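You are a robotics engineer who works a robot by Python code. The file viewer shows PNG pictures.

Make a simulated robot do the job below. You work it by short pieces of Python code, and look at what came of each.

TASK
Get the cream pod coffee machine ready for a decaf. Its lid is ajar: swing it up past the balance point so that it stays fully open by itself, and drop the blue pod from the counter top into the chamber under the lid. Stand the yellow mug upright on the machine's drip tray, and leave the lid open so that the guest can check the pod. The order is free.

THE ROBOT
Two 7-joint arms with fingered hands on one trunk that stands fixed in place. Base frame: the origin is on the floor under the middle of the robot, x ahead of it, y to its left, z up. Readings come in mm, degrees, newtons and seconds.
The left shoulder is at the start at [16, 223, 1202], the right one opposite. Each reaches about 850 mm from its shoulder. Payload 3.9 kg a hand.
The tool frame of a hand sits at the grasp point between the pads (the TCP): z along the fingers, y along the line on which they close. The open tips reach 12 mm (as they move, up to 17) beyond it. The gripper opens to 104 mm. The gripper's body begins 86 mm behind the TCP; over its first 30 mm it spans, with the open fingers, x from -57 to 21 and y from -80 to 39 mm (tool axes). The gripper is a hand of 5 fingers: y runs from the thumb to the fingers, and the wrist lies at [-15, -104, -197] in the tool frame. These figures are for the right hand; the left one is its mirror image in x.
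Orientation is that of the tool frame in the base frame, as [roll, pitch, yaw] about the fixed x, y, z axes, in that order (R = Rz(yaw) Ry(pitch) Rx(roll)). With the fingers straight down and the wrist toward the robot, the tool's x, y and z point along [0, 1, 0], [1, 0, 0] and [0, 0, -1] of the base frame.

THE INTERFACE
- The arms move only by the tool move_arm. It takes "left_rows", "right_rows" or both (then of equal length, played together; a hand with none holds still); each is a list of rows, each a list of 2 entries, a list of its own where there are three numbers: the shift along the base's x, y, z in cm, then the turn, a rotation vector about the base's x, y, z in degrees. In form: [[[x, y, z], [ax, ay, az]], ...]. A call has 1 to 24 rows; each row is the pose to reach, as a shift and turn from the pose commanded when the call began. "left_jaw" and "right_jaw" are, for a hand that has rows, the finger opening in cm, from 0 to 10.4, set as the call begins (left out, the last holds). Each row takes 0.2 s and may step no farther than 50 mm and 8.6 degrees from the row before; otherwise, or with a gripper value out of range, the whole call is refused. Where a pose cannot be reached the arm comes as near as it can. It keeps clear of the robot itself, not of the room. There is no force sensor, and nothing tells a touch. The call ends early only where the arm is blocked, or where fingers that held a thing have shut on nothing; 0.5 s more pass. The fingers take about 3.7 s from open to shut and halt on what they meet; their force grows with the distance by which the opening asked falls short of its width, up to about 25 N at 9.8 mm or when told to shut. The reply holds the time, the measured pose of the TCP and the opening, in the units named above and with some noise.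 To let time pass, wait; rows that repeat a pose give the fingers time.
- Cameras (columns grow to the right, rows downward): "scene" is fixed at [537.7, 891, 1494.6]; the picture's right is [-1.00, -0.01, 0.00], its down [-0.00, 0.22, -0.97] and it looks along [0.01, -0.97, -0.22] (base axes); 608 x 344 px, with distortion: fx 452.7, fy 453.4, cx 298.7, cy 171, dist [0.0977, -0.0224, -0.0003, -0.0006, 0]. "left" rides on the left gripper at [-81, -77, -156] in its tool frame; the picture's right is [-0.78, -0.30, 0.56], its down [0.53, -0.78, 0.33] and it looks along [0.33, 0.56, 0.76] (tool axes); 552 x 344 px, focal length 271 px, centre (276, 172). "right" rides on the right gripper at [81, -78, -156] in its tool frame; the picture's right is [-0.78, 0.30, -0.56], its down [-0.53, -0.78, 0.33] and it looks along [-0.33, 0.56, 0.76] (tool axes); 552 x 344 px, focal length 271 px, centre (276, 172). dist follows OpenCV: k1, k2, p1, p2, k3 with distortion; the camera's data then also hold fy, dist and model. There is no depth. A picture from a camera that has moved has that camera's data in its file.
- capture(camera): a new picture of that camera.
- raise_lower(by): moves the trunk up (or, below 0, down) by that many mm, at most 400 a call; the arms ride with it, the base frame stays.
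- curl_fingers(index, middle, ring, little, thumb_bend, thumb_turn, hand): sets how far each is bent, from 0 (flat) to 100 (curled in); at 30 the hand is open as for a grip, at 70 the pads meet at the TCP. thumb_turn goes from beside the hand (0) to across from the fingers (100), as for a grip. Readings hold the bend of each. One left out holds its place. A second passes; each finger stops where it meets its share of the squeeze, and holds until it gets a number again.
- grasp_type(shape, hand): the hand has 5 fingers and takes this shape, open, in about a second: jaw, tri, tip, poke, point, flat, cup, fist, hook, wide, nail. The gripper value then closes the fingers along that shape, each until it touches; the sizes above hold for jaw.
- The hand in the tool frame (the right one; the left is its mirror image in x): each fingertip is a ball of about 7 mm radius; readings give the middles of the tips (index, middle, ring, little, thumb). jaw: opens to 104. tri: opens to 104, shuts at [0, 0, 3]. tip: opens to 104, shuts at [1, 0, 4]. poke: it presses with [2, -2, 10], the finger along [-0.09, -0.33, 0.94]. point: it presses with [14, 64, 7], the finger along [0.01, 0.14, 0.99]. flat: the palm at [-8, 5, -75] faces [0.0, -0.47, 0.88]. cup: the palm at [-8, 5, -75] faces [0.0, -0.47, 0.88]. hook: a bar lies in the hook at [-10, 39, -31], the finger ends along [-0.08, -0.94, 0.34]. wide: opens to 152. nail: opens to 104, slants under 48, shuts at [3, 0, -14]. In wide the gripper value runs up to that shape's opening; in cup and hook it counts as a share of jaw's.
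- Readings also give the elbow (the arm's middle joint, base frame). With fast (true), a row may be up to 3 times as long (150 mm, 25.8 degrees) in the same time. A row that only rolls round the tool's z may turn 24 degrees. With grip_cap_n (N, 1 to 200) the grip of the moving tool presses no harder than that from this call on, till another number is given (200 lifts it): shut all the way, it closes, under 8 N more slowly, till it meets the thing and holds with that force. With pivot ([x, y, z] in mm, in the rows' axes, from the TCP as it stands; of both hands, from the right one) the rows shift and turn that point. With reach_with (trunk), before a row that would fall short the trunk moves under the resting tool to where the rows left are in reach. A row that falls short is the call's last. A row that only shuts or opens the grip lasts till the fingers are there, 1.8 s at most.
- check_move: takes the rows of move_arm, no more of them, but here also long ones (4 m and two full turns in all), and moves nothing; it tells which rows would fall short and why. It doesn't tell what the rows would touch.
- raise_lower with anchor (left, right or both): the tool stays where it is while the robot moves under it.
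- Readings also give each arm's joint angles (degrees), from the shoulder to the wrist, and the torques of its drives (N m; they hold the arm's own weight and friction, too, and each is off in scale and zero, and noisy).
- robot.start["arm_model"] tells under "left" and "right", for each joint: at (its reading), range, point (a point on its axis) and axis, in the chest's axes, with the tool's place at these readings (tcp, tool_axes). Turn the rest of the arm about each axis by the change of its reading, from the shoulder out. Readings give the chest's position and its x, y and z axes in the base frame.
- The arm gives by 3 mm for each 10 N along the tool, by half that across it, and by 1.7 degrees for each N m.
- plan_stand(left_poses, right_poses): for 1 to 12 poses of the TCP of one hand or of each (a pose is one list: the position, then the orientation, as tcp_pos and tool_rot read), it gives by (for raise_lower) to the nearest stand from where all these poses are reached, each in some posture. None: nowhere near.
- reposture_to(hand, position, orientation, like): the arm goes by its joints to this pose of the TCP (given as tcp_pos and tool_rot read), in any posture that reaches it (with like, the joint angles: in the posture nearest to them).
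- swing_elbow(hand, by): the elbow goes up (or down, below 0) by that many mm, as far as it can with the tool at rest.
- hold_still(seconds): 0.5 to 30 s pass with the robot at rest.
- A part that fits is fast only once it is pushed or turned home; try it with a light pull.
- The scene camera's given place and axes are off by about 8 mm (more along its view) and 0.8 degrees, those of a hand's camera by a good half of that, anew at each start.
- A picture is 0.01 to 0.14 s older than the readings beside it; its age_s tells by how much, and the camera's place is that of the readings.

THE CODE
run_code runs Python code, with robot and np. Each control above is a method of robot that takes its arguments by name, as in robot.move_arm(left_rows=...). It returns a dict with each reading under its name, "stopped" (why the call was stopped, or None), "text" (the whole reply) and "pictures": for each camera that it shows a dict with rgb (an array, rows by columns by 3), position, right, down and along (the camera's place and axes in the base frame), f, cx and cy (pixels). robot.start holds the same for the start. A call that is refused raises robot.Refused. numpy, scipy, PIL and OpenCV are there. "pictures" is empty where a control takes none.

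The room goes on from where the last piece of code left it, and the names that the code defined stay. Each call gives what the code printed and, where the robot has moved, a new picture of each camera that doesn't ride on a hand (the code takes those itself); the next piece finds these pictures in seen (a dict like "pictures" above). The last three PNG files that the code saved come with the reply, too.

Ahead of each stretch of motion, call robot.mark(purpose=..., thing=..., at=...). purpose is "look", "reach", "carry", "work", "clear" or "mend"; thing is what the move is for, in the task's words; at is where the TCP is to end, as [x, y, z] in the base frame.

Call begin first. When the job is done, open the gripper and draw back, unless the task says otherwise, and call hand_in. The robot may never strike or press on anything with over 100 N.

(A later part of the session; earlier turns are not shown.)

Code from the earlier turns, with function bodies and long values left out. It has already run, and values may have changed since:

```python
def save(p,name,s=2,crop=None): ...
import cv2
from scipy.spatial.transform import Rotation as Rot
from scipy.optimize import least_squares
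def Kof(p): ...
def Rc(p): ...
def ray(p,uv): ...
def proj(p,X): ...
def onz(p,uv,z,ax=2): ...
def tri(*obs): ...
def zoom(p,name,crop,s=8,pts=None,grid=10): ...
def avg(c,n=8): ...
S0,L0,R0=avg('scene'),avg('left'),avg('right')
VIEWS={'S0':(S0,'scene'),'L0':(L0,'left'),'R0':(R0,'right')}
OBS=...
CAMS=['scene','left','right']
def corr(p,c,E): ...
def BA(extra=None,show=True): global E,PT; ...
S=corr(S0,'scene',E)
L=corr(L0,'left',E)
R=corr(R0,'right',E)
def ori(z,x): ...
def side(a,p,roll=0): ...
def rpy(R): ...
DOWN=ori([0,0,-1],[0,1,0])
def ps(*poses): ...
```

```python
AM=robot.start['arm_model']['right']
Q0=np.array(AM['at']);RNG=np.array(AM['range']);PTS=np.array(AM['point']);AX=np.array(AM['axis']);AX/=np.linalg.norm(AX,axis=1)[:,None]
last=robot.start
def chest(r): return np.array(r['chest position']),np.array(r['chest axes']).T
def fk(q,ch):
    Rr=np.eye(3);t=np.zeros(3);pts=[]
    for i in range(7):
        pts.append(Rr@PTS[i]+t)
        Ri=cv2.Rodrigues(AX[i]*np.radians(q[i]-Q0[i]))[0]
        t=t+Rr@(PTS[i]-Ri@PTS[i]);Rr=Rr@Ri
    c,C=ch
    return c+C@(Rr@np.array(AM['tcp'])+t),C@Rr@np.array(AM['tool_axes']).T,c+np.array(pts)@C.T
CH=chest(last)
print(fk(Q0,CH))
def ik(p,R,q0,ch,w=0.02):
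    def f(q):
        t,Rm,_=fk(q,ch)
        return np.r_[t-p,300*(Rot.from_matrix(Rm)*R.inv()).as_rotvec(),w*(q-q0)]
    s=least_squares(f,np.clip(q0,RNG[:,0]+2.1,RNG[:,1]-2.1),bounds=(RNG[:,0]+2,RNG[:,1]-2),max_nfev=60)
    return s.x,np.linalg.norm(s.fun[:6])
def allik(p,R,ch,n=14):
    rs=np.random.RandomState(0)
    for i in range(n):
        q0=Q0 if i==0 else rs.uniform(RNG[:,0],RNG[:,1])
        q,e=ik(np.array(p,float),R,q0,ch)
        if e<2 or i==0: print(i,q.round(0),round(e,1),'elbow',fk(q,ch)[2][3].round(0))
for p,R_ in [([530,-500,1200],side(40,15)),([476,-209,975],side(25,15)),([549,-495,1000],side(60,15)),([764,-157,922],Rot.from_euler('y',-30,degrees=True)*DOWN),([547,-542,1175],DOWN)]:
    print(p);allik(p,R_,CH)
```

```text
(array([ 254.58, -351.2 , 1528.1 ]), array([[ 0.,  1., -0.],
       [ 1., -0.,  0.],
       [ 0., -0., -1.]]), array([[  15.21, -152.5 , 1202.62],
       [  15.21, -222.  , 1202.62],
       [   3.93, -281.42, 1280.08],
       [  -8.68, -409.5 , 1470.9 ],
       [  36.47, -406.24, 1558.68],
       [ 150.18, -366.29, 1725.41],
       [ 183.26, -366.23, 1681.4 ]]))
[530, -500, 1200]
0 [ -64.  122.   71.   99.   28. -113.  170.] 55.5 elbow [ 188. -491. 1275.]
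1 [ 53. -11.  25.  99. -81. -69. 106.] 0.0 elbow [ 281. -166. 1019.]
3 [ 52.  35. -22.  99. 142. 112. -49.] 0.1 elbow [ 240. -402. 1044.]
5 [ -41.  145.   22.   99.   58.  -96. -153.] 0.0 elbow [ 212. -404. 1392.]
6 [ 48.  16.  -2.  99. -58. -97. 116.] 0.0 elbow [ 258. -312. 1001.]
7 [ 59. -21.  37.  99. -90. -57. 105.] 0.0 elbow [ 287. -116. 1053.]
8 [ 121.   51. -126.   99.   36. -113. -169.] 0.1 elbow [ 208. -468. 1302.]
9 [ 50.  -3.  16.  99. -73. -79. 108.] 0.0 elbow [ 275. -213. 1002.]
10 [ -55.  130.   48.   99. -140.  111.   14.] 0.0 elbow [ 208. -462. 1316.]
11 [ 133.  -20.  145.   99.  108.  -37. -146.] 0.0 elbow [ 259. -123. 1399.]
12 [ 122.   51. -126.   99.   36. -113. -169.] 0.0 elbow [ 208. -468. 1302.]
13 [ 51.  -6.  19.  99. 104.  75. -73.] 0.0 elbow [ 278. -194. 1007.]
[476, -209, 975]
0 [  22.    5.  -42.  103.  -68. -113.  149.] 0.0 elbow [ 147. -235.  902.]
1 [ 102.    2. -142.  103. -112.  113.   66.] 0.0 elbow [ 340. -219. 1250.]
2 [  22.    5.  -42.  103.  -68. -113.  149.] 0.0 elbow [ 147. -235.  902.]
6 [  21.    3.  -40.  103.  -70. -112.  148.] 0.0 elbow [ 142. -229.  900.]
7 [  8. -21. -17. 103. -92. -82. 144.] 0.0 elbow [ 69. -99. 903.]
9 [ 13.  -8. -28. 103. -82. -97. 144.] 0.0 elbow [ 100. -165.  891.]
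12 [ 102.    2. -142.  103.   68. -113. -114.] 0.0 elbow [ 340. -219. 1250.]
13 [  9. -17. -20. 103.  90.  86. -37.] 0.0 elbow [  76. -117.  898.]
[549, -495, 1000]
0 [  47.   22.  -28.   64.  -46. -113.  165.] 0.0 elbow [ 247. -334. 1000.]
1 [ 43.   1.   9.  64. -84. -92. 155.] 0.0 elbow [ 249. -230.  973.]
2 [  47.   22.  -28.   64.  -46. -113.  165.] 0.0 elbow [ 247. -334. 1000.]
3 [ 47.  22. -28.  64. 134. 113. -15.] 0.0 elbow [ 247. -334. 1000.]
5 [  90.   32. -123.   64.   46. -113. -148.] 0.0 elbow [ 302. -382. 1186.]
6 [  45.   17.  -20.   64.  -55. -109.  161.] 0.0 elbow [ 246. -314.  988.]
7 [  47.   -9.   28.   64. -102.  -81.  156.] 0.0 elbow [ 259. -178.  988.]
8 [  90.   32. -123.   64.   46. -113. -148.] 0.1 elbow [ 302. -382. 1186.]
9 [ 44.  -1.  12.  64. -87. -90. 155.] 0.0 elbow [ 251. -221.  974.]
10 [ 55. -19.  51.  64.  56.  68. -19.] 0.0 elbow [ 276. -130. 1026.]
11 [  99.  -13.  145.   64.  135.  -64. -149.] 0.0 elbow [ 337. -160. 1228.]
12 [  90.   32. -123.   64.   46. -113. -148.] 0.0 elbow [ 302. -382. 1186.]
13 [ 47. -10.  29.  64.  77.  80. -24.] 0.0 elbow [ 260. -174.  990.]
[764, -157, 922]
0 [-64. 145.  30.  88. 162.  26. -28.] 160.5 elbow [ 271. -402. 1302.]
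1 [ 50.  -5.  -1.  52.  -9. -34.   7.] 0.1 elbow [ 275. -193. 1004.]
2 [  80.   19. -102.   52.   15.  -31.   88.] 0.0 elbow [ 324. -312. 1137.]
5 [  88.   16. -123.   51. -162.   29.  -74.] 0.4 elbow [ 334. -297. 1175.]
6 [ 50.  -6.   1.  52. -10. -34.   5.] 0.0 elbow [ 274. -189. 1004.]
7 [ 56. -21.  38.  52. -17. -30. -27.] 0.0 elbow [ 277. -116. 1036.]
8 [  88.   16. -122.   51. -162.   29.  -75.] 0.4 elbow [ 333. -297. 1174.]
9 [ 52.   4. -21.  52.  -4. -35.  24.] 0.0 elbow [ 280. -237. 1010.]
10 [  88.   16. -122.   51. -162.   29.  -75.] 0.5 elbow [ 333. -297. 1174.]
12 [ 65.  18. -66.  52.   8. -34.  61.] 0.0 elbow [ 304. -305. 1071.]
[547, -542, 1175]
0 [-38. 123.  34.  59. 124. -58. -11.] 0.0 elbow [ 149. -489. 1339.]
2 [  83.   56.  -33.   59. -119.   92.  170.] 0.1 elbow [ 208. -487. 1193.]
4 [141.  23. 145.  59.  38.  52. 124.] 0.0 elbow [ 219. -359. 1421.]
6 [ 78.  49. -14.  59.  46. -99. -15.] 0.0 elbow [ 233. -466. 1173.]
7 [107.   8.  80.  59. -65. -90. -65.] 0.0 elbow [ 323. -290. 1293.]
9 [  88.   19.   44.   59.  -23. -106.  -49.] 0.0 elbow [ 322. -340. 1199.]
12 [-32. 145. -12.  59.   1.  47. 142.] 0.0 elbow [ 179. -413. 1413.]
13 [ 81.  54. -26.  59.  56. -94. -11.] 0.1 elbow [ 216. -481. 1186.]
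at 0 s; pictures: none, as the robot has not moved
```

```python
def palm(a,p,roll=0):
    a,p=np.radians([a,p]);return ori([np.cos(a)*np.cos(p),-np.sin(a)*np.cos(p),-np.sin(p)],[np.sin(a),np.cos(a),0])*Rot.from_euler('z',roll,degrees=True)
TIP=np.array([14,64,7.])-7*np.array([.01,.14,.99])
def camat(p,R):
    return dict(position=p+R.apply([81,-78,-156]),right=R.apply([-.778,.296,-.555]),down=R.apply([-.533,-.777,.334]),along=R.apply([-.333,.556,.762]),f=270.6,cx=276,cy=172)
print('mug floor',onz(L,(465,172),506,0))
Rl=palm(45,42)
for tip in [(455,-425,1260),(535,-520,1190),(535,-612,1262)]:
    p=np.array(tip)-Rl.apply(TIP)
    print('tip',tip,'tcp',p,'view',proj(camat(p,Rl),[[548,-542,1154],[548,-495,1262],[549,-495,934],[504,-612,1161],tip]).round(0).tolist())
    for q0 in [[40,40,-20,100,0,-70,30],[50,10,0,100,-40,-70,30],[30,70,-20,100,50,-90,0]]:
        q,e=ik(p,Rl,np.array(q0,float),CH);print(q.round(0),round(e,1),fk(q,CH)[2][[3,5]].round(0).tolist())
        if tip[0]==455:
            for s in np.linspace(0,1,9):
                t,Rm,pp=fk(Q0+s*(q-Q0),CH);print('   ',t.round(0),(t+Rm@TIP).round(0),Rm[:,2],pp[3].round(0),pp[5].round(0))
```

```text
mug floor [ 506.   -227.61  907.72]
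tip (455, -425, 1260) tcp [ 415.3  -405.   1213.21] view [[223.0, 195.0], [252.0, 119.0], [105.0, 324.0], [269.0, 214.0], [285.0, 145.0]]
[  42.   41.   -9.  141.  -17. -113.   33.] 0.0 [[192.0, -433.0, 1024.0], [252.0, -263.0, 1268.0]]
    [ 255. -351. 1528.] [ 318. -337. 1528.] [-0.  0. -1.] [  -9. -410. 1471.] [ 150. -366. 1725.]
    [ 260. -466. 1458.] [ 324. -469. 1454.] [-0.06 -0.04 -1.  ] [ -16. -465. 1421.] [ 168. -444. 1661.]
    [ 266. -550. 1377.] [ 328. -565. 1370.] [-0.14 -0.1  -0.98] [ -12. -509. 1360.] [ 193. -496. 1582.]
    [ 280. -599. 1297.] [ 339. -623. 1289.] [-0.2  -0.19 -0.96] [   1. -537. 1293.] [ 224. -517. 1498.]
    [ 308. -613. 1230.] [ 366. -641. 1226.] [-0.2  -0.29 -0.94] [  26. -549. 1225.] [ 255. -504. 1418.]
    [ 346. -595. 1185.] [ 405. -622. 1190.] [-0.12 -0.41 -0.9 ] [  61. -544. 1160.] [ 280. -462. 1353.]
    [ 387. -547. 1168.] [ 444. -572. 1185.] [ 0.04 -0.51 -0.86] [ 102. -522. 1102.] [ 290. -400. 1306.]
    [ 414. -479. 1179.] [ 466. -500. 1212.] [ 0.27 -0.55 -0.79] [ 147. -485. 1056.] [ 281. -329. 1279.]
    [ 415. -405. 1213.] [ 455. -425. 1260.] [ 0.53 -0.53 -0.67] [ 192. -433. 1024.] [ 252. -263. 1268.]
[  40.   13.    4.  141.  -33. -100.    6.] 0.0 [[231.0, -298.0, 967.0], [252.0, -263.0, 1268.0]]
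    [ 255. -351. 1528.] [ 318. -337. 1528.] [-0.  0. -1.] [  -9. -410. 1471.] [ 150. -366. 1725.]
    [ 267. -481. 1453.] [ 332. -480. 1451.] [-0.02 -0.05 -1.  ] [ -12. -478. 1406.] [ 166. -465. 1651.]
    [ 283. -571. 1360.] [ 347. -579. 1357.] [-0.06 -0.12 -0.99] [  -3. -525. 1327.] [ 192. -526. 1559.]
    [ 311. -617. 1269.] [ 374. -630. 1267.] [-0.08 -0.21 -0.97] [  21. -548. 1240.] [ 225. -547. 1463.]
    [ 351. -621. 1197.] [ 414. -635. 1199.] [-0.05 -0.32 -0.94] [  56. -544. 1154.] [ 260. -527. 1378.]
    [ 397. -588. 1157.] [ 459. -601. 1167.] [ 0.05 -0.43 -0.9 ] [ 101. -514. 1079.] [ 286. -474. 1315.]
    [ 432. -529. 1152.] [ 491. -542. 1174.] [ 0.21 -0.5  -0.84] [ 149. -459. 1019.] [ 297. -403. 1278.]
    [ 441. -462. 1177.] [ 493. -476. 1212.] [ 0.38 -0.53 -0.76] [ 195. -385.  982.] [ 286. -328. 1265.]
    [ 415. -405. 1213.] [ 455. -425. 1260.] [ 0.53 -0.53 -0.67] [ 231. -298.  967.] [ 252. -263. 1268.]
[ 102.   74.  -85.  141.   16. -113.   84.] 0.3 [[120.0, -532.0, 1224.0], [252.0, -263.0, 1268.0]]
    [ 255. -351. 1528.] [ 318. -337. 1528.] [-0.  0. -1.] [  -9. -410. 1471.] [ 150. -366. 1725.]
    [ 229. -467. 1469.] [ 292. -480. 1466.] [-0.04  0.03 -1.  ] [ -48. -451. 1430.] [ 135. -443. 1671.]
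    [ 208. -553. 1389.] [ 263. -586. 1382.] [-0.09  0.06 -0.99] [ -69. -486. 1378.] [ 140. -505. 1597.]
    [ 206. -603. 1303.] [ 252. -647. 1293.] [-0.15  0.05 -0.99] [ -71. -514. 1324.] [ 165. -536. 1513.]
    [ 228. -618. 1229.] [ 270. -667. 1221.] [-0.19 -0.02 -0.98] [ -54. -535. 1274.] [ 205. -530. 1433.]
    [ 274. -603. 1180.] [ 315. -653. 1181.] [-0.16 -0.16 -0.97] [ -20. -547. 1235.] [ 246. -486. 1368.]
    [ 331. -561. 1163.] [ 375. -606. 1178.] [-0.03 -0.34 -0.94] [  25. -550. 1213.] [ 273. -415. 1322.]
    [ 385. -493. 1178.] [ 429. -528. 1209.] [ 0.21 -0.49 -0.85] [  74. -545. 1209.] [ 275. -334. 1292.]
    [ 415. -405. 1213.] [ 455. -425. 1260.] [ 0.53 -0.53 -0.67] [ 120. -532. 1224.] [ 252. -263. 1268.]
tip (535, -520, 1190) tcp [ 495.3  -500.   1143.21] view [[260.0, 176.0], [319.0, 46.0], [81.0, 375.0], [321.0, 206.0], [285.0, 145.0]]
[ 25.  42.   3. 121. -15. -81.  42.] 0.0 [[130.0, -442.0, 988.0], [332.0, -358.0, 1198.0]]
[ 29.  20.  16. 121. -22. -74.  18.] 0.0 [[174.0, -337.0, 939.0], [332.0, -358.0, 1198.0]]
[ 25.  52.  -4. 121. -11. -84.  53.] 0.0 [[114.0, -480.0, 1025.0], [332.0, -358.0, 1198.0]]
tip (535, -612, 1262) tcp [ 495.3  -592.   1215.21] view [[129.0, 242.0], [167.0, 58.0], [-156.0, 548.0], [238.0, 268.0], [285.0, 145.0]]
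[ 32.  51.  11. 110.   0. -75.  33.] 0.0 [[137.0, -479.0, 1039.0], [332.0, -450.0, 1270.0]]
[ 41.  30.  23. 110.  -8. -74.  10.] 0.0 [[206.0, -395.0, 999.0], [332.0, -450.0, 1270.0]]
[ 31.  58.   7. 110.   3. -75.  41.] 0.0 [[117.0, -500.0, 1061.0], [332.0, -450.0, 1270.0]]
at 0 s; pictures: none, as the robot has not moved
```

```python
CMD=[np.array(last['right_tcp_pos'],float),Rot.from_euler('xyz',last['right_tool_rot'],degrees=True)]
def row(p,R,base=None):
    b=base or CMD
    return [((np.array(p)-b[0])/10).tolist(),(R*b[1].inv()).as_rotvec(degrees=True).tolist()]
def chk(*poses):
    try: return robot.check_move(right_rows=[row(*x) for x in poses])['text']
    except robot.Refused as e: return 'REF '+str(e)
def tp(tip,R): return (np.array(tip,float)-R.apply(TIP),R)
Rl=palm(35,42)
seq=[tp((420,-470,1280),Rl),tp((535,-520,1190),Rl),tp((535,-612,1262),Rl),tp((470,-480,1260),Rl),([400,-200,1100],side(30,25)),([476,-209,975],side(25,20)),([549,-495,1010],side(60,20))]
print(chk(*seq))
for tip,Rl in [((420,-480,1290),palm(30,50)),((420,-500,1280),palm(25,50)),((440,-500,1340),palm(25,55))]:
    p,_=tp(tip,Rl)
    print('tip',tip,'tcp',p,'view',proj(camat(p,Rl),[[548,-542,1154],[548,-495,1262],[549,-495,934],[504,-612,1161],tip]).round(0).tolist())
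    for q0 in [[30,55,0,120,10,-90,40]]:
        q,e=ik(p,Rl,np.array(q0,float),CH);print(q.round(0),round(e,1),fk(q,CH)[2][[3,5]].round(0).tolist())
        for s in np.linspace(0,1,9):
            t,Rm,pp=fk(Q0+s*(q-Q0),CH);d=p-CMD[0];d/=np.linalg.norm(d)
            print('   ',t.round(0),(t+Rm@TIP).round(0),Rm[:,2],pp[3].round(0),pp[5].round(0),np.linalg.norm(np.cross(t-p,d)).round())
```

```text
right hand would fall short: row 1, 5, 6 (row 1: joint 4 at its end (1 is at the shoulder); short by 12.0 mm and 2.0 degrees; another posture of the arm reaches the last pose; with reach_with the robot looks for a place from which the rows are in reach)
right fingertips at the last pose, as now bent (base frame): [[502.0, -527.0, 1015.0], [499.0, -524.0, 999.0], [494.0, -515.0, 984.0], [484.0, -494.0, 977.0], [602.0, -466.0, 1010.0]]
tip (420, -480, 1290) tcp [ 371.19 -467.9  1249.55] view [[202.0, 187.0], [221.0, 110.0], [92.0, 292.0], [253.0, 214.0], [285.0, 145.0]]
[  32.   57.   27.  138.   32. -106.   31.] 0.0 [[118.0, -502.0, 1065.0], [185.0, -378.0, 1334.0]]
    [ 255. -351. 1528.] [ 318. -337. 1528.] [-0.  0. -1.] [  -9. -410. 1471.] [ 150. -366. 1725.] 2.0
    [ 260. -423. 1478.] [ 325. -418. 1476.] [-0.02 -0.03 -1.  ] [ -14. -457. 1430.] [ 158. -419. 1677.] 50.0
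    [ 269. -479. 1423.] [ 333. -480. 1421.] [-0.02 -0.07 -1.  ] [ -13. -495. 1382.] [ 168. -455. 1622.] 86.0
    [ 282. -517. 1369.] [ 346. -523. 1369.] [-0.01 -0.12 -0.99] [  -6. -524. 1329.] [ 179. -476. 1564.] 104.0
    [ 300. -537. 1320.] [ 363. -546. 1324.] [ 0.04 -0.18 -0.98] [   8. -543. 1272.] [ 189. -479. 1506.] 105.0
    [ 321. -540. 1282.] [ 384. -551. 1292.] [ 0.12 -0.24 -0.96] [  28. -550. 1215.] [ 197. -469. 1453.] 91.0
    [ 344. -527. 1256.] [ 405. -538. 1275.] [ 0.24 -0.29 -0.93] [  54. -545. 1160.] [ 200. -445. 1407.] 65.0
    [ 362. -502. 1246.] [ 419. -513. 1275.] [ 0.39 -0.32 -0.87] [  85. -529. 1109.] [ 196. -414. 1367.] 33.0
    [ 371. -468. 1250.] [ 420. -480. 1290.] [ 0.56 -0.32 -0.77] [ 118. -502. 1065.] [ 185. -378. 1334.] 0.0
tip (420, -500, 1280) tcp [ 370.32 -492.2  1239.55] view [[202.0, 182.0], [220.0, 99.0], [88.0, 288.0], [254.0, 212.0], [285.0, 145.0]]
[  27.   52.   38.  134.   37. -100.   20.] 0.0 [[112.0, -487.0, 1036.0], [177.0, -418.0, 1324.0]]
    [ 255. -351. 1528.] [ 318. -337. 1528.] [-0.  0. -1.] [  -9. -410. 1471.] [ 150. -366. 1725.] 2.0
    [ 264. -420. 1480.] [ 328. -412. 1480.] [ 0.   -0.02 -1.  ] [ -11. -459. 1428.] [ 158. -422. 1677.] 43.0
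    [ 275. -474. 1427.] [ 340. -470. 1428.] [ 0.02 -0.06 -1.  ] [  -8. -499. 1377.] [ 167. -462. 1622.] 71.0
    [ 291. -511. 1374.] [ 355. -510. 1378.] [ 0.05 -0.1  -0.99] [   0. -528. 1320.] [ 175. -486. 1564.] 84.0
    [ 309. -533. 1326.] [ 373. -533. 1334.] [ 0.12 -0.14 -0.98] [  14. -545. 1259.] [ 182. -495. 1507.] 83.0
    [ 330. -539. 1287.] [ 393. -541. 1301.] [ 0.21 -0.19 -0.96] [  33. -550. 1198.] [ 187. -491. 1452.] 70.0
    [ 349. -532. 1259.] [ 410. -535. 1281.] [ 0.32 -0.23 -0.92] [  57. -541. 1138.] [ 188. -474. 1403.] 48.0
    [ 364. -515. 1243.] [ 421. -520. 1274.] [ 0.45 -0.25 -0.86] [  83. -520. 1084.] [ 185. -449. 1360.] 24.0
    [ 370. -492. 1240.] [ 420. -500. 1280.] [ 0.58 -0.27 -0.77] [ 112. -487. 1036.] [ 177. -418. 1324.] 0.0
tip (440, -500, 1340) tcp [ 387.29 -490.79 1303.91] view [[187.0, 213.0], [200.0, 142.0], [84.0, 303.0], [238.0, 241.0], [285.0, 145.0]]
[  50.   66.   16.  122.   44. -104.   28.] 0.0 [[125.0, -523.0, 1130.0], [201.0, -420.0, 1406.0]]
    [ 255. -351. 1528.] [ 318. -337. 1528.] [-0.  0. -1.] [  -9. -410. 1471.] [ 150. -366. 1725.] 2.0
    [ 250. -424. 1491.] [ 314. -419. 1492.] [ 0.02 -0.01 -1.  ] [ -23. -453. 1433.] [ 140. -423. 1687.] 54.0
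    [ 250. -482. 1447.] [ 314. -484. 1450.] [ 0.04 -0.02 -1.  ] [ -29. -489. 1388.] [ 138. -466. 1640.] 94.0
    [ 258. -524. 1401.] [ 322. -531. 1405.] [ 0.06 -0.05 -1.  ] [ -25. -517. 1340.] [ 143. -495. 1591.] 116.0
    [ 275. -549. 1358.] [ 339. -559. 1366.] [ 0.1  -0.08 -0.99] [ -12. -537. 1290.] [ 154. -508. 1542.] 121.0
    [ 300. -557. 1324.] [ 363. -569. 1336.] [ 0.16 -0.13 -0.98] [  11. -548. 1241.] [ 168. -505. 1497.] 109.0
    [ 331. -549. 1302.] [ 391. -561. 1320.] [ 0.25 -0.18 -0.95] [  43. -549. 1197.] [ 183. -487. 1459.] 81.0
    [ 361. -526. 1295.] [ 419. -537. 1321.] [ 0.37 -0.22 -0.9 ] [  82. -540. 1160.] [ 195. -458. 1428.] 43.0
    [ 387. -491. 1304.] [ 440. -500. 1340.] [ 0.52 -0.24 -0.82] [ 125. -523. 1130.] [ 201. -420. 1406.] 0.0
at 0 s; pictures: scene
```

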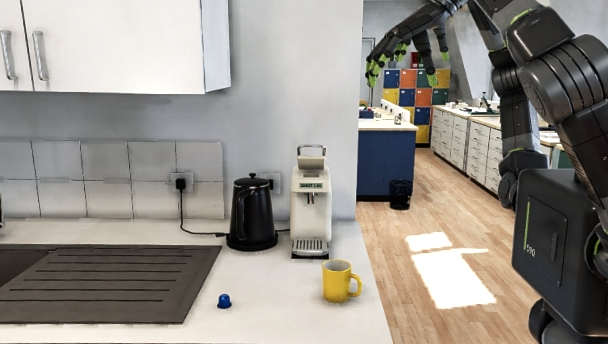

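```python
def show(r):
    global last
    last=r
    print({k:r[k] for k in r if k.startswith('right') or k in('stopped','time_s','chest position')})
Rl=palm(25,48);p,_=tp((435,-500,1260),Rl)
q,e=ik(p,Rl,np.array([27,50,35,134,30,-100,20.]),CH);print(q,e)
robot.mark(purpose='reach',thing='lid of the coffee machine',at=tp((530,-520,1190),Rl)[0].round().tolist())
show(robot.grasp_type(shape='point',hand='right'))
r=robot.reposture_to(hand='right',position=p.tolist(),orientation=rpy(Rl),like=q.tolist());show(r)
CMD=[p,Rl]
R1=avg('right');S1=avg('scene')
save(R1,'r.png',2);zoom(R1,'r2.png',(150,60,310,230),6);zoom(S1,'s.png',(280,90,460,230),6)
```

```text
[ 23.6   45.72  37.27 135.13  31.25 -94.48  16.33] 0.0018363039367664514
{'stopped': None, 'time_s': 1.6, 'right_tcp_pos': [254.8, -353.5, 1527.1], 'right_tool_rot': [179.9, -0.2, 90.1], 'right_finger_gap': 0.1, 'right_shape': 'point', 'right_bend': [24.0, 98.0, 98.0, 96.0, 91.0, 55.0], 'right_fingertips': [[14.6, 69.2, -3.3], [-8.5, -7.3, -55.5], [-24.9, -10.4, -59.1], [-38.3, -9.8, -61.7], [15.6, 38.9, -24.8]], 'right_joint angles': [9.5, 142.8, 41.8, 62.7, 131.1, -108.3, 12.0], 'right_joint torques': [3.16, 8.46, 1.87, -1.93, -0.31, 0.7, 0.05], 'right_elbow': [-8.6, -410.1, 1469.1], 'chest position': [-25.5, -0.8, 1202.8]}
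{'stopped': None, 'time_s': 5.4, 'right_tcp_pos': [386.5, -493.3, 1218.1], 'right_tool_rot': [137.8, -0.2, 65.2], 'right_finger_gap': 95.9, 'right_shape': 'point', 'right_bend': [29.0, 100.0, 100.0, 100.0, 99.0, 87.0], 'right_fingertips': [[13.5, 62.8, -0.5], [-10.3, -6.9, -56.5], [-25.6, -9.7, -62.1], [-37.2, -9.0, -67.6], [17.6, 31.1, -27.0]], 'right_joint angles': [61.8, 116.3, -47.3, 135.5, 35.8, -50.5, 78.4], 'right_joint torques': [1.37, 5.98, 5.84, -1.86, -0.89, 0.08, 0.01], 'right_elbow': [-92.4, -527.7, 1276.1], 'chest position': [-24.2, -2.7, 1203.5]}
at 5 s; pictures: scene, r.png, r2.png, s.png
```

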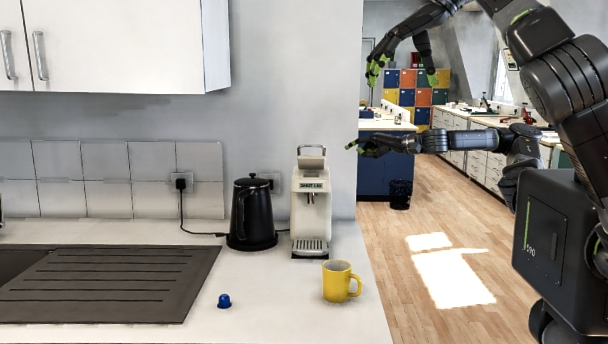

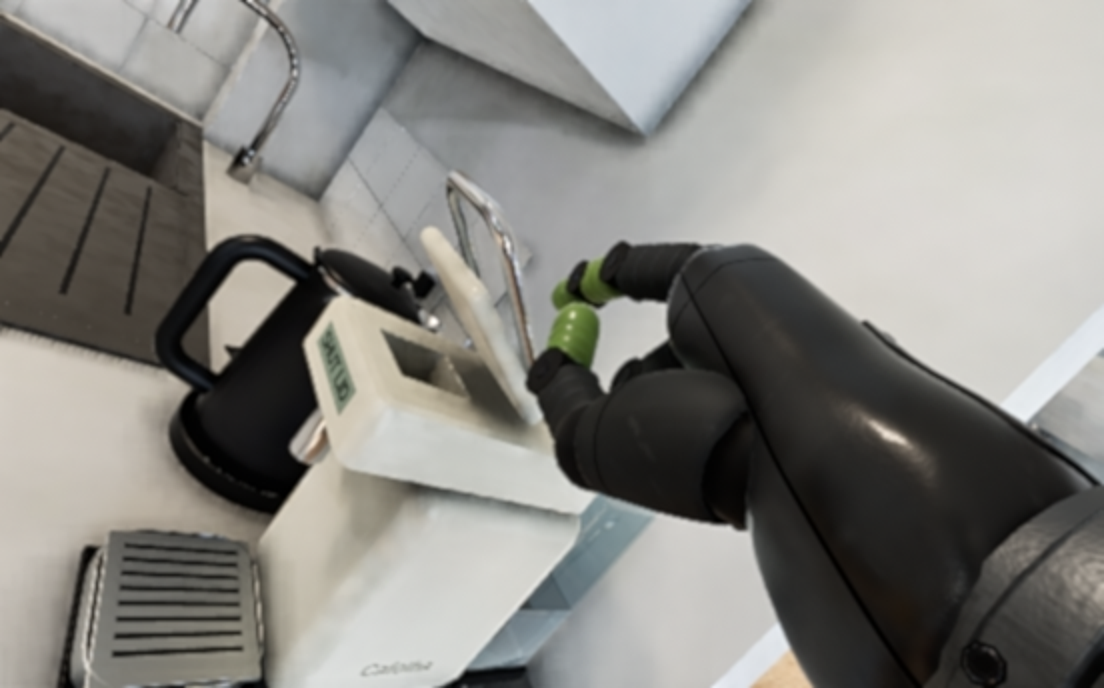

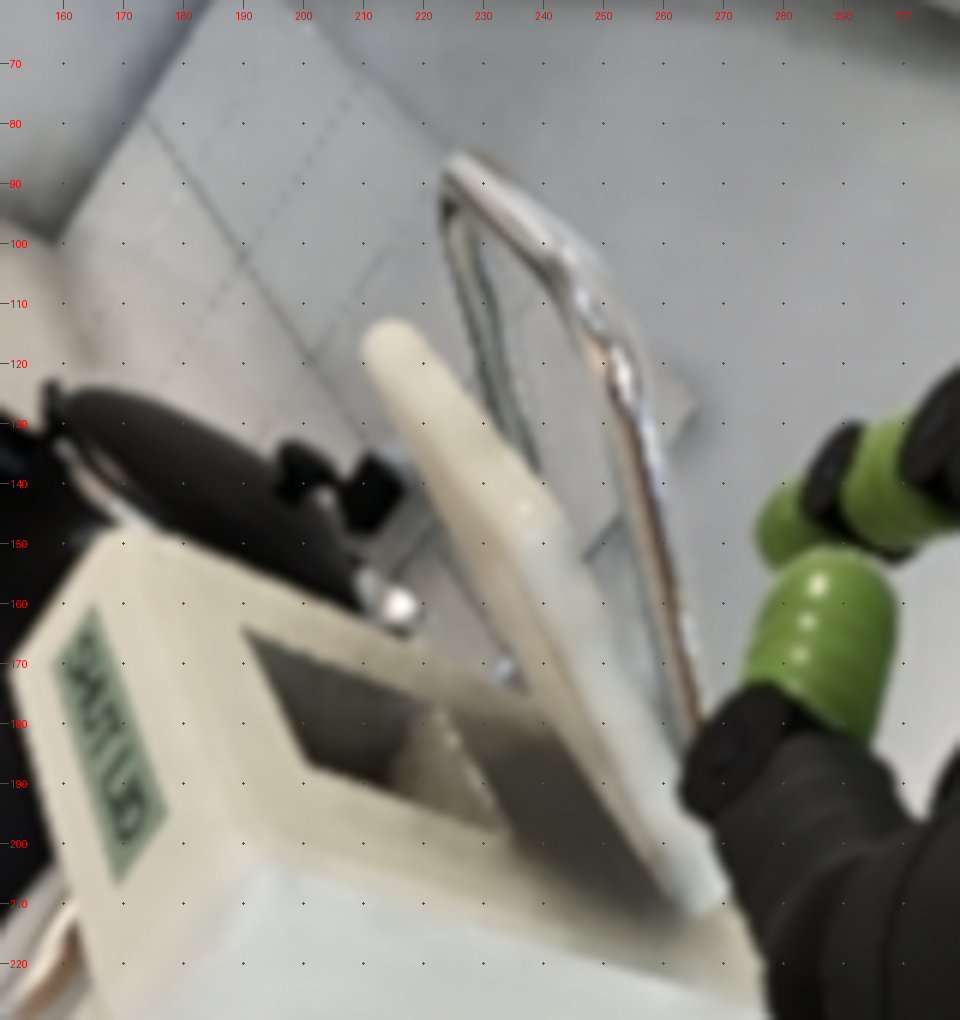

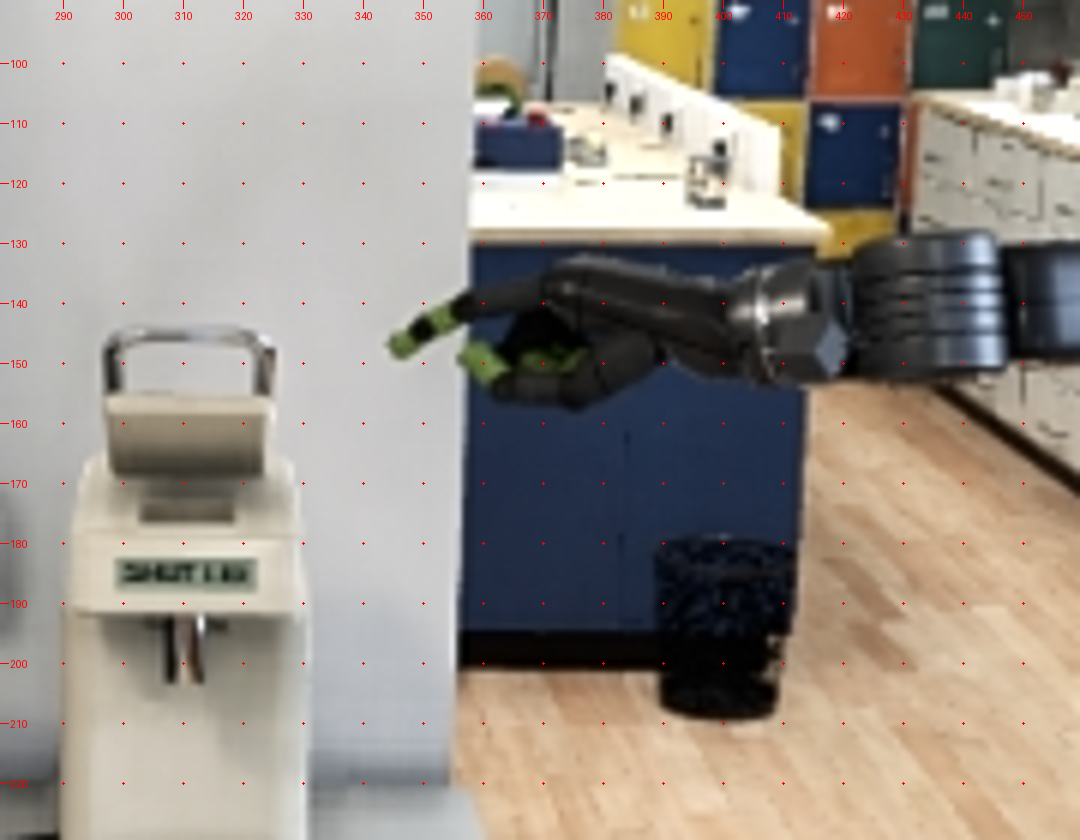

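```python
zoom(R1,'r.png',(15,190,185,344),6)
zoom(R1,'r2.png',(0,40,130,180),6)
g=lambda p:cv2.cvtColor(p['rgb'],cv2.COLOR_RGB2GRAY).astype(np.float32)
print(cv2.phaseCorrelate(g(S0)[160:330,150:350],g(S1)[160:330,150:350]))
for i in range(4):
    p=robot.capture(camera='scene')['pictures']['scene'];print(cv2.phaseCorrelate(g(S0)[160:330,150:350],g(p)[160:330,150:350]))
```

```text
((-0.0002639056045268262, 0.0007707873144227051), 0.9809760053422716)
((0.011179702508897549, 0.002721131687579259), 0.9812286684248183)
((0.0014629857873842411, -2.5651955581906805e-05), 0.9790144658618504)
((-0.00026001629241534374, -0.009969476982831793), 0.9738434144126045)
((-0.008136974529676877, -0.00397746428076573), 0.982088897175259)
at 5 s; pictures: r.png, r2.png
```

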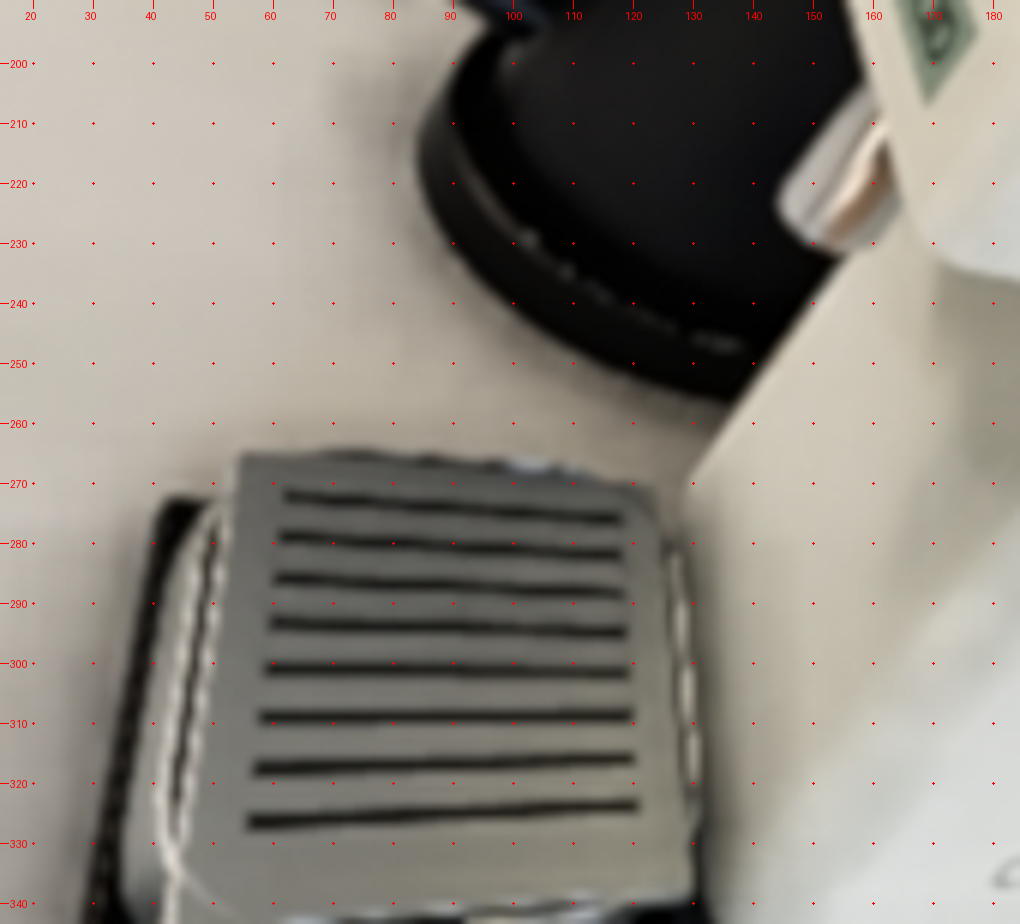

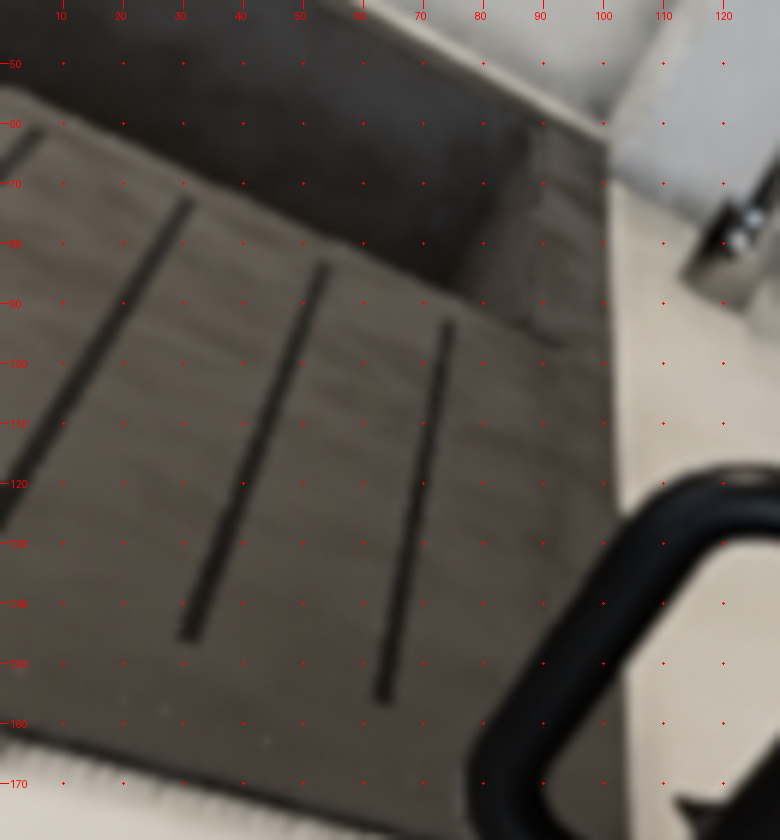

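```python
VIEWS['R1']=(R1,'right')
for k,uv in {'g5':(30.7,146.5),'g6':(63.2,157),'baseFL':(41,272.5),'chFL':(189.7,163.5),'chFR':(200.5,186.7),'dispTL':(165,160),'dispBR':(169,207.3),'lidFR':(238,146),'lidBR':(266,209)}.items(): OBS[k]['R1']=uv
OBS['dispTR']={'S0':(322.5,182.7),'R1':(177.7,194.7)}
OBS['dispBL']={'S0':(298.7,187.7),'R1':(157.7,170.3)}
OBS['slotFR']={'S0':(321,248.6),'R0':(220.3,203.5),'R1':(55.5,326.5)}
OBS['slotBR']={'S0':(320.5,239.5),'R0':(239.5,215),'R1':(121,323.7)}
OBS['slotFL']={'S0':(296.5,248.4),'R1':(61.7,272)}
OBS['slotBL']={'S0':(297.5,239.4),'R1':(118.3,276)}
OBS['lidFL']={'S0':(297,156.7),'R1':(214.5,116.5)}
OBS['tip1']={'S0':(346.3,147.2),'R1':(282.5,147)}
tip1=np.array(last['right_tcp_pos'])+Rot.from_euler('xyz',last['right_tool_rot'],degrees=True).apply(last['right_fingertips'][0]);print(tip1)
ex=lambda X:list((X['tip1']-tip1)/1.5)
BA(ex)
S=corr(S0,'scene',E);R=corr(R1,'right',E)
zt=PT['chFL'][2];print('chamber',[onz(R,uv,zt) for uv in [(189.7,163.5),(200.5,186.7),(223,177.5),(234,199)]])
zt=PT['slotFR'][2];print('tray',[onz(R,uv,zt) for uv in [(54,265),(123,271),(130,338),(44,335),(131,305),(45,305)]])
xl=PT['lidFR'][0];print('lid underside edge',[onz(R,uv,xl,0) for uv in [(234,150),(246,177),(259,204),(243,145),(270,208)]])
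print('handle',tri((S,(311,145)),(R,(237,97))),'spout',tri((S,(310.3,202.5)),(R,(150,226))))
```

```text
[ 434.03 -500.55 1260.7 ]
{'scene': array([-1.74, -2.84, -0.15,  0.25, -1.14, -0.28]), 'left': array([ 0.34,  1.33, -5.61,  0.17,  0.39, -0.16]), 'right': array([ 3.27,  1.22,  0.7 ,  0.3 , -0.15,  0.35])}
sinkc [840.97 -69.9  918.18] [827.58 -67.56 921.58] {'S0': [-0.1, -0.2], 'L0': [-0.3, 0.3], 'R0': [0.1, 0.3]}
g1 [ 920.28 -169.84  918.69] [ 903.78 -166.16  923.31] {'S0': [-0.1, -0.2], 'L0': [0.0, 0.1], 'R0': [-0.1, -0.1]}
g2 [ 919.94 -225.32  918.68] [ 902.43 -220.52  924.06] {'S0': [-0.0, -0.0], 'L0': [0.2, -0.0], 'R0': [-0.1, -0.1]}
g3 [ 919.65 -280.99  918.74] [ 901.23 -275.05  924.72] {'S0': [-0.0, 0.1], 'L0': [0.2, -0.0], 'R0': [-0.1, -0.2]}
g4 [ 919.68 -337.35  918.76] [ 900.29 -330.03  925.38] {'S0': [0.1, 0.2], 'L0': [0.0, -0.1], 'R0': [0.0, -0.1]}
g5 [ 919.62 -393.5   918.78] [ 900.76 -387.71  923.95] {'S0': [-0.1, 0.1], 'L0': [0.2, -0.3], 'R0': [0.2, 0.0], 'R1': [-0.3, 0.1]}
g6 [ 919.37 -449.12  918.69] [ 899.62 -441.8   924.53] {'S0': [-0.0, 0.1], 'L0': [0.2, -0.2], 'R0': [0.2, 0.2], 'R1': [-0.3, -0.1]}
podtop [ 759.2  -157.    941.29] [ 746.11 -153.08  944.12] {'S0': [0.3, 0.1], 'L0': [-0.6, 0.1], 'R0': [0.6, 0.2]}
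mugrim [ 475.05 -210.5  1000.71] [ 466.73 -205.59  998.72] {'S0': [0.3, -0.0], 'L0': [-0.3, 0.1], 'R0': [0.5, 0.1]}
orange [ 482.53 -304.95  933.2 ] [ 496.99 -308.84  887.45] {'L0': [0.1, 0.7], 'R0': [0.7, -0.5]}
baseFL [ 607.14 -447.14  915.2 ] [ 595.15 -440.97  918.01] {'S0': [-0.4, -0.4], 'L0': [-0.2, -0.5], 'R0': [-0.6, -0.1], 'R1': [0.1, 0.5]}
baseFR [ 487.61 -447.98  914.6 ] [ 470.36 -445.7   911.61] {'S0': [-0.3, -0.2], 'R0': [-0.2, 0.2]}
chFL [ 570.12 -515.73 1161.37] [ 549.47 -506.17 1165.07] {'S0': [-0.0, 0.1], 'R0': [-0.4, -0.5], 'R1': [0.3, 0.1]}
chFR [ 519.7  -515.31 1161.27] [ 500.24 -504.27 1165.91] {'S0': [-0.2, 0.2], 'R0': [-0.2, 0.3], 'R1': [0.1, -0.2]}
lidFR [ 500.31 -509.94 1228.13] [ 481.6  -497.38 1230.01] {'S0': [0.3, -0.2], 'R0': [0.9, 0.8], 'R1': [-0.5, -0.1]}
lidBR [ 502.67 -607.26 1170.41] [ 482.7  -593.15 1174.27] {'S0': [-0.4, -0.4], 'R0': [-0.5, -1.1], 'R1': [0.4, 0.4]}
dispTL [ 580.71 -490.91 1148.49] [ 560.71 -482.39 1151.51] {'S0': [0.4, -0.0], 'R0': [0.4, -0.5], 'R1': [-0.1, 0.2]}
dispBR [ 509.39 -491.67 1131.2 ] [ 490.68 -482.09 1136.6 ] {'S0': [-0.8, 0.1], 'R0': [-0.9, 0.9], 'R1': [0.2, -0.3]}
cornerC [360.79   0.94 914.7 ] [370.55  18.36 851.63] {'L0': [0.5, -0.1], 'R0': [-0.2, -0.5]}
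dispTR [ 507.42 -490.35 1149.57] [ 481.38 -472.92 1152.73] {'S0': [-0.1, -0.1], 'R1': [-0.0, 0.0]}
dispBL [ 581.89 -491.02 1131.66] [ 554.56 -476.69 1134.33] {'S0': [0.0, 0.1], 'R1': [0.0, -0.0]}
slotFR [ 510.31 -461.88  941.23] [ 495.55 -457.42  943.84] {'S0': [-0.0, -0.0], 'R0': [-0.1, -0.1], 'R1': [0.0, 0.0]}
slotBR [ 508.93 -532.08  942.79] [ 493.75 -525.75  946.84] {'S0': [0.5, 0.4], 'R0': [0.1, -0.1], 'R1': [0.0, -0.2]}
slotFL [ 588.03 -462.39  940.56] [ 566.35 -453.94  943.96] {'S0': [0.0, 0.0], 'R1': [0.0, -0.0]}
slotBL [ 586.5  -533.61  942.1 ] [ 563.44 -521.36  947.38] {'S0': [0.2, 0.3], 'R1': [0.0, -0.1]}
lidFL [ 588.19 -516.14 1226.12] [ 557.74 -497.76 1225.31] {'S0': [0.0, 0.2], 'R1': [0.0, -0.0]}
tip1 [ 434.49 -500.3  1261.04] [ 406.93 -471.08 1259.94] {'S0': [0.1, -0.2], 'R1': [-0.0, 0.1]}
chamber [array([ 570.1 , -515.32, 1161.37]), array([ 519.  , -514.89, 1161.37]), array([ 569.13, -568.87, 1161.37]), array([ 517.92, -564.73, 1161.37])]
tray [array([ 598.17, -452.79,  941.23]), array([ 597.32, -541.57,  941.23]), array([ 489.61, -542.6 ,  941.23]), array([ 501.16, -452.34,  941.23]), array([ 537.39, -548.29,  941.23]), array([ 537.84, -449.38,  941.23])]
lid underside edge [array([ 500.31, -509.48, 1222.55]), array([ 500.31, -543.93, 1201.04]), array([ 500.31, -587.48, 1175.21]), array([ 500.31, -514.82, 1231.72]), array([ 500.31, -608.36, 1175.27])]
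handle (array([ 544.16, -502.27, 1265.93]), [array([-0. ,  0.2]), array([ 0.4, -0.4])]) spout (array([ 544.23, -505.41, 1077.81]), [array([0.3, 0.5]), array([ 1. , -1.5])])
at 5 s; pictures: none, as the robot has not moved
```

```python
from scipy.spatial.transform import Slerp
def play(poses,**kw):
    global CMD
    r=None
    for i in range(0,len(poses),24):
        ch=poses[i:i+24]
        r=robot.move_arm(right_rows=[row(*x) for x in ch],**kw)
        CMD=[np.array(ch[-1][0],float),ch[-1][1]]
        err=np.array(r['right_tcp_pos'])-CMD[0]
        Rm=Rot.from_euler('xyz',r['right_tool_rot'],degrees=True)
        print('err',err,(Rm*CMD[1].inv()).as_rotvec(degrees=True))
        if r['stopped'] or np.linalg.norm(err)>8:
            print(r['text']);CMD=[np.array(r['right_tcp_pos'],float),Rm];show(r);raise RuntimeError('stopped')
    show(r);return r
H=np.array([-608,1169.])
def arc(th,r=94,x=527):
    t=np.radians(th);yz=H+r*np.array([np.cos(t),np.sin(t)])+13*np.array([np.sin(t),-np.cos(t)])
    a=np.interp(th,[30,80],[27,45])
    return tp((x,*yz),palm(a,45))
poses=[tp((447,-501,1238),palm(25,47)),tp((465,-504,1214),palm(25,46)),tp((488,-510,1200),palm(25,45)),tp((509,-516,1196),palm(25,45)),tp((523,-518,1197),palm(26,45))]+[arc(t,x=np.interp(t,[30,70],[526,536])) for t in [31,37,44,51,58,65,71,76]]
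print(chk(*poses))
robot.mark(purpose='work',thing='lid of the coffee machine',at=poses[-1][0].round().tolist())
play(poses)
R2=avg('right');S2=avg('scene')
save(R2,'r.png',2);zoom(S2,'s.png',(280,90,460,230),6)
```

```text
every row is in reach
right fingertips at the last pose, as now bent (base frame): [[536.0, -573.0, 1257.0], [454.0, -528.0, 1248.0], [440.0, -536.0, 1250.0], [430.0, -542.0, 1254.0], [508.0, -541.0, 1254.0]]
err [ 0.43 -1.3   1.15] [0.13 0.29 0.06]
{'stopped': None, 'time_s': 8.9, 'right_tcp_pos': [494.5, -553.3, 1213.7], 'right_tool_rot': [135.3, 0.1, 46.5], 'right_finger_gap': 0.2, 'right_shape': 'point', 'right_bend': [28.0, 100.0, 100.0, 100.0, 99.0, 87.0], 'right_fingertips': [[14.2, 63.4, 0.3], [-10.3, -6.9, -56.5], [-25.6, -9.7, -62.1], [-37.2, -9.0, -67.6], [17.6, 31.1, -27.0]], 'right_joint angles': [67.0, 82.9, -48.7, 114.5, 17.0, -78.1, 70.5], 'right_joint torques': [9.23, 6.22, 6.41, 0.74, -1.16, 0.22, 0.06], 'right_elbow': [74.0, -546.5, 1192.5], "right joints allow a turn about the tool's z of": [50.0, -230.0], 'chest position': [-23.6, -2.3, 1202.3]}
at 9 s; pictures: scene, r.png, s.png
```

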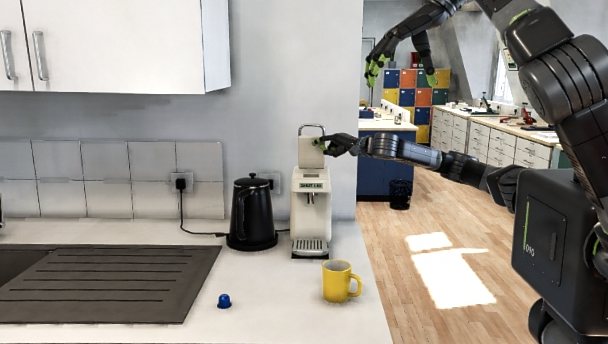

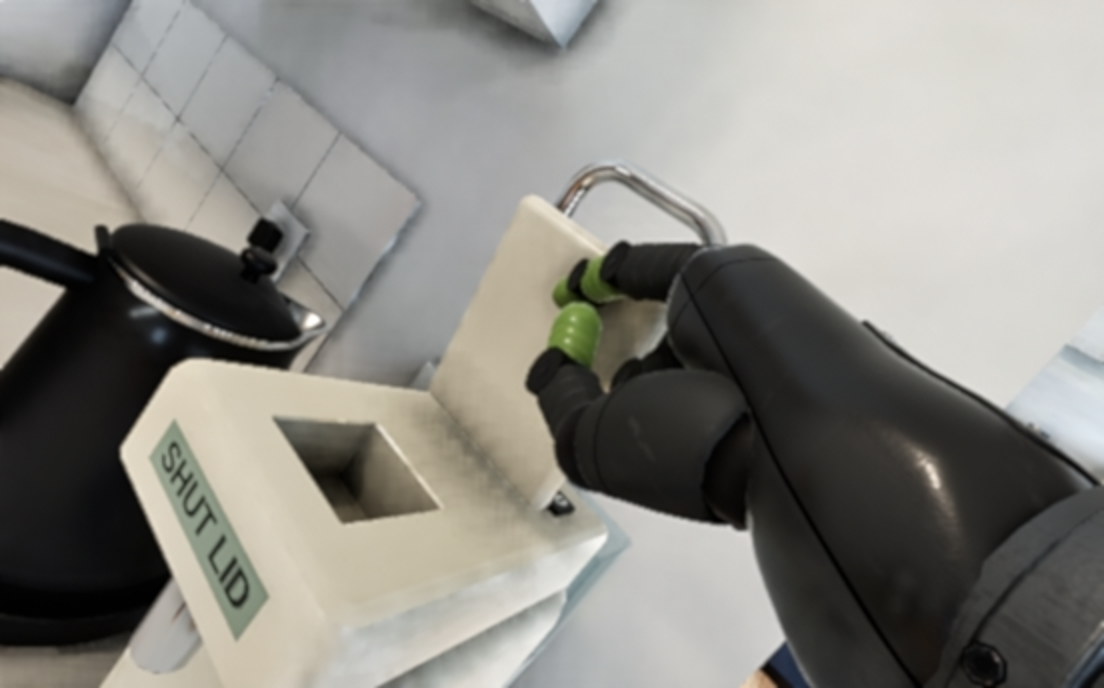

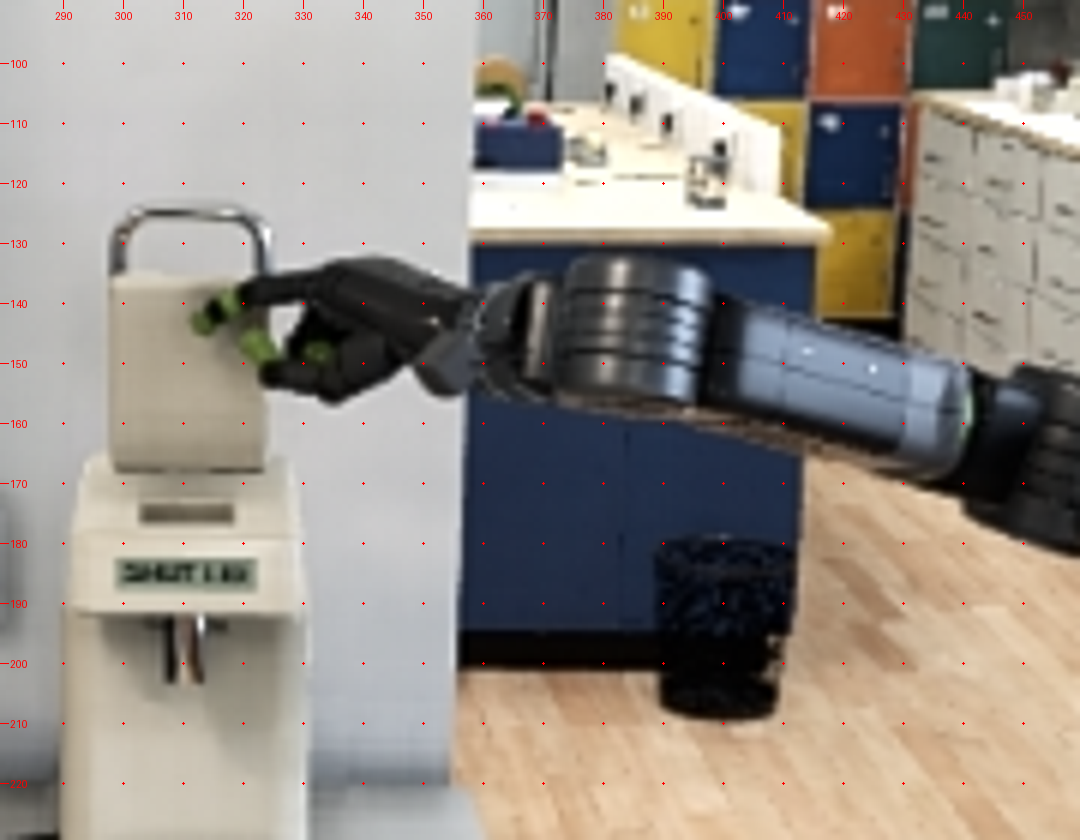

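```python
zoom(R2,'r.png',(60,170,290,330),5)
R=corr(R2,'right',E)
def lidang(R,top,bot):
    a,b=onz(R,top,588,0),onz(R,bot,588,0);print(a,b,np.degrees(np.arctan2(a[2]-b[2],a[1]-b[1])))
lidang(R,(260,99),(213,194))
```

```text
[ 588.   -579.65 1278.09] [ 588.   -607.76 1171.03] 75.29285525040497
at 9 s; pictures: r.png
```

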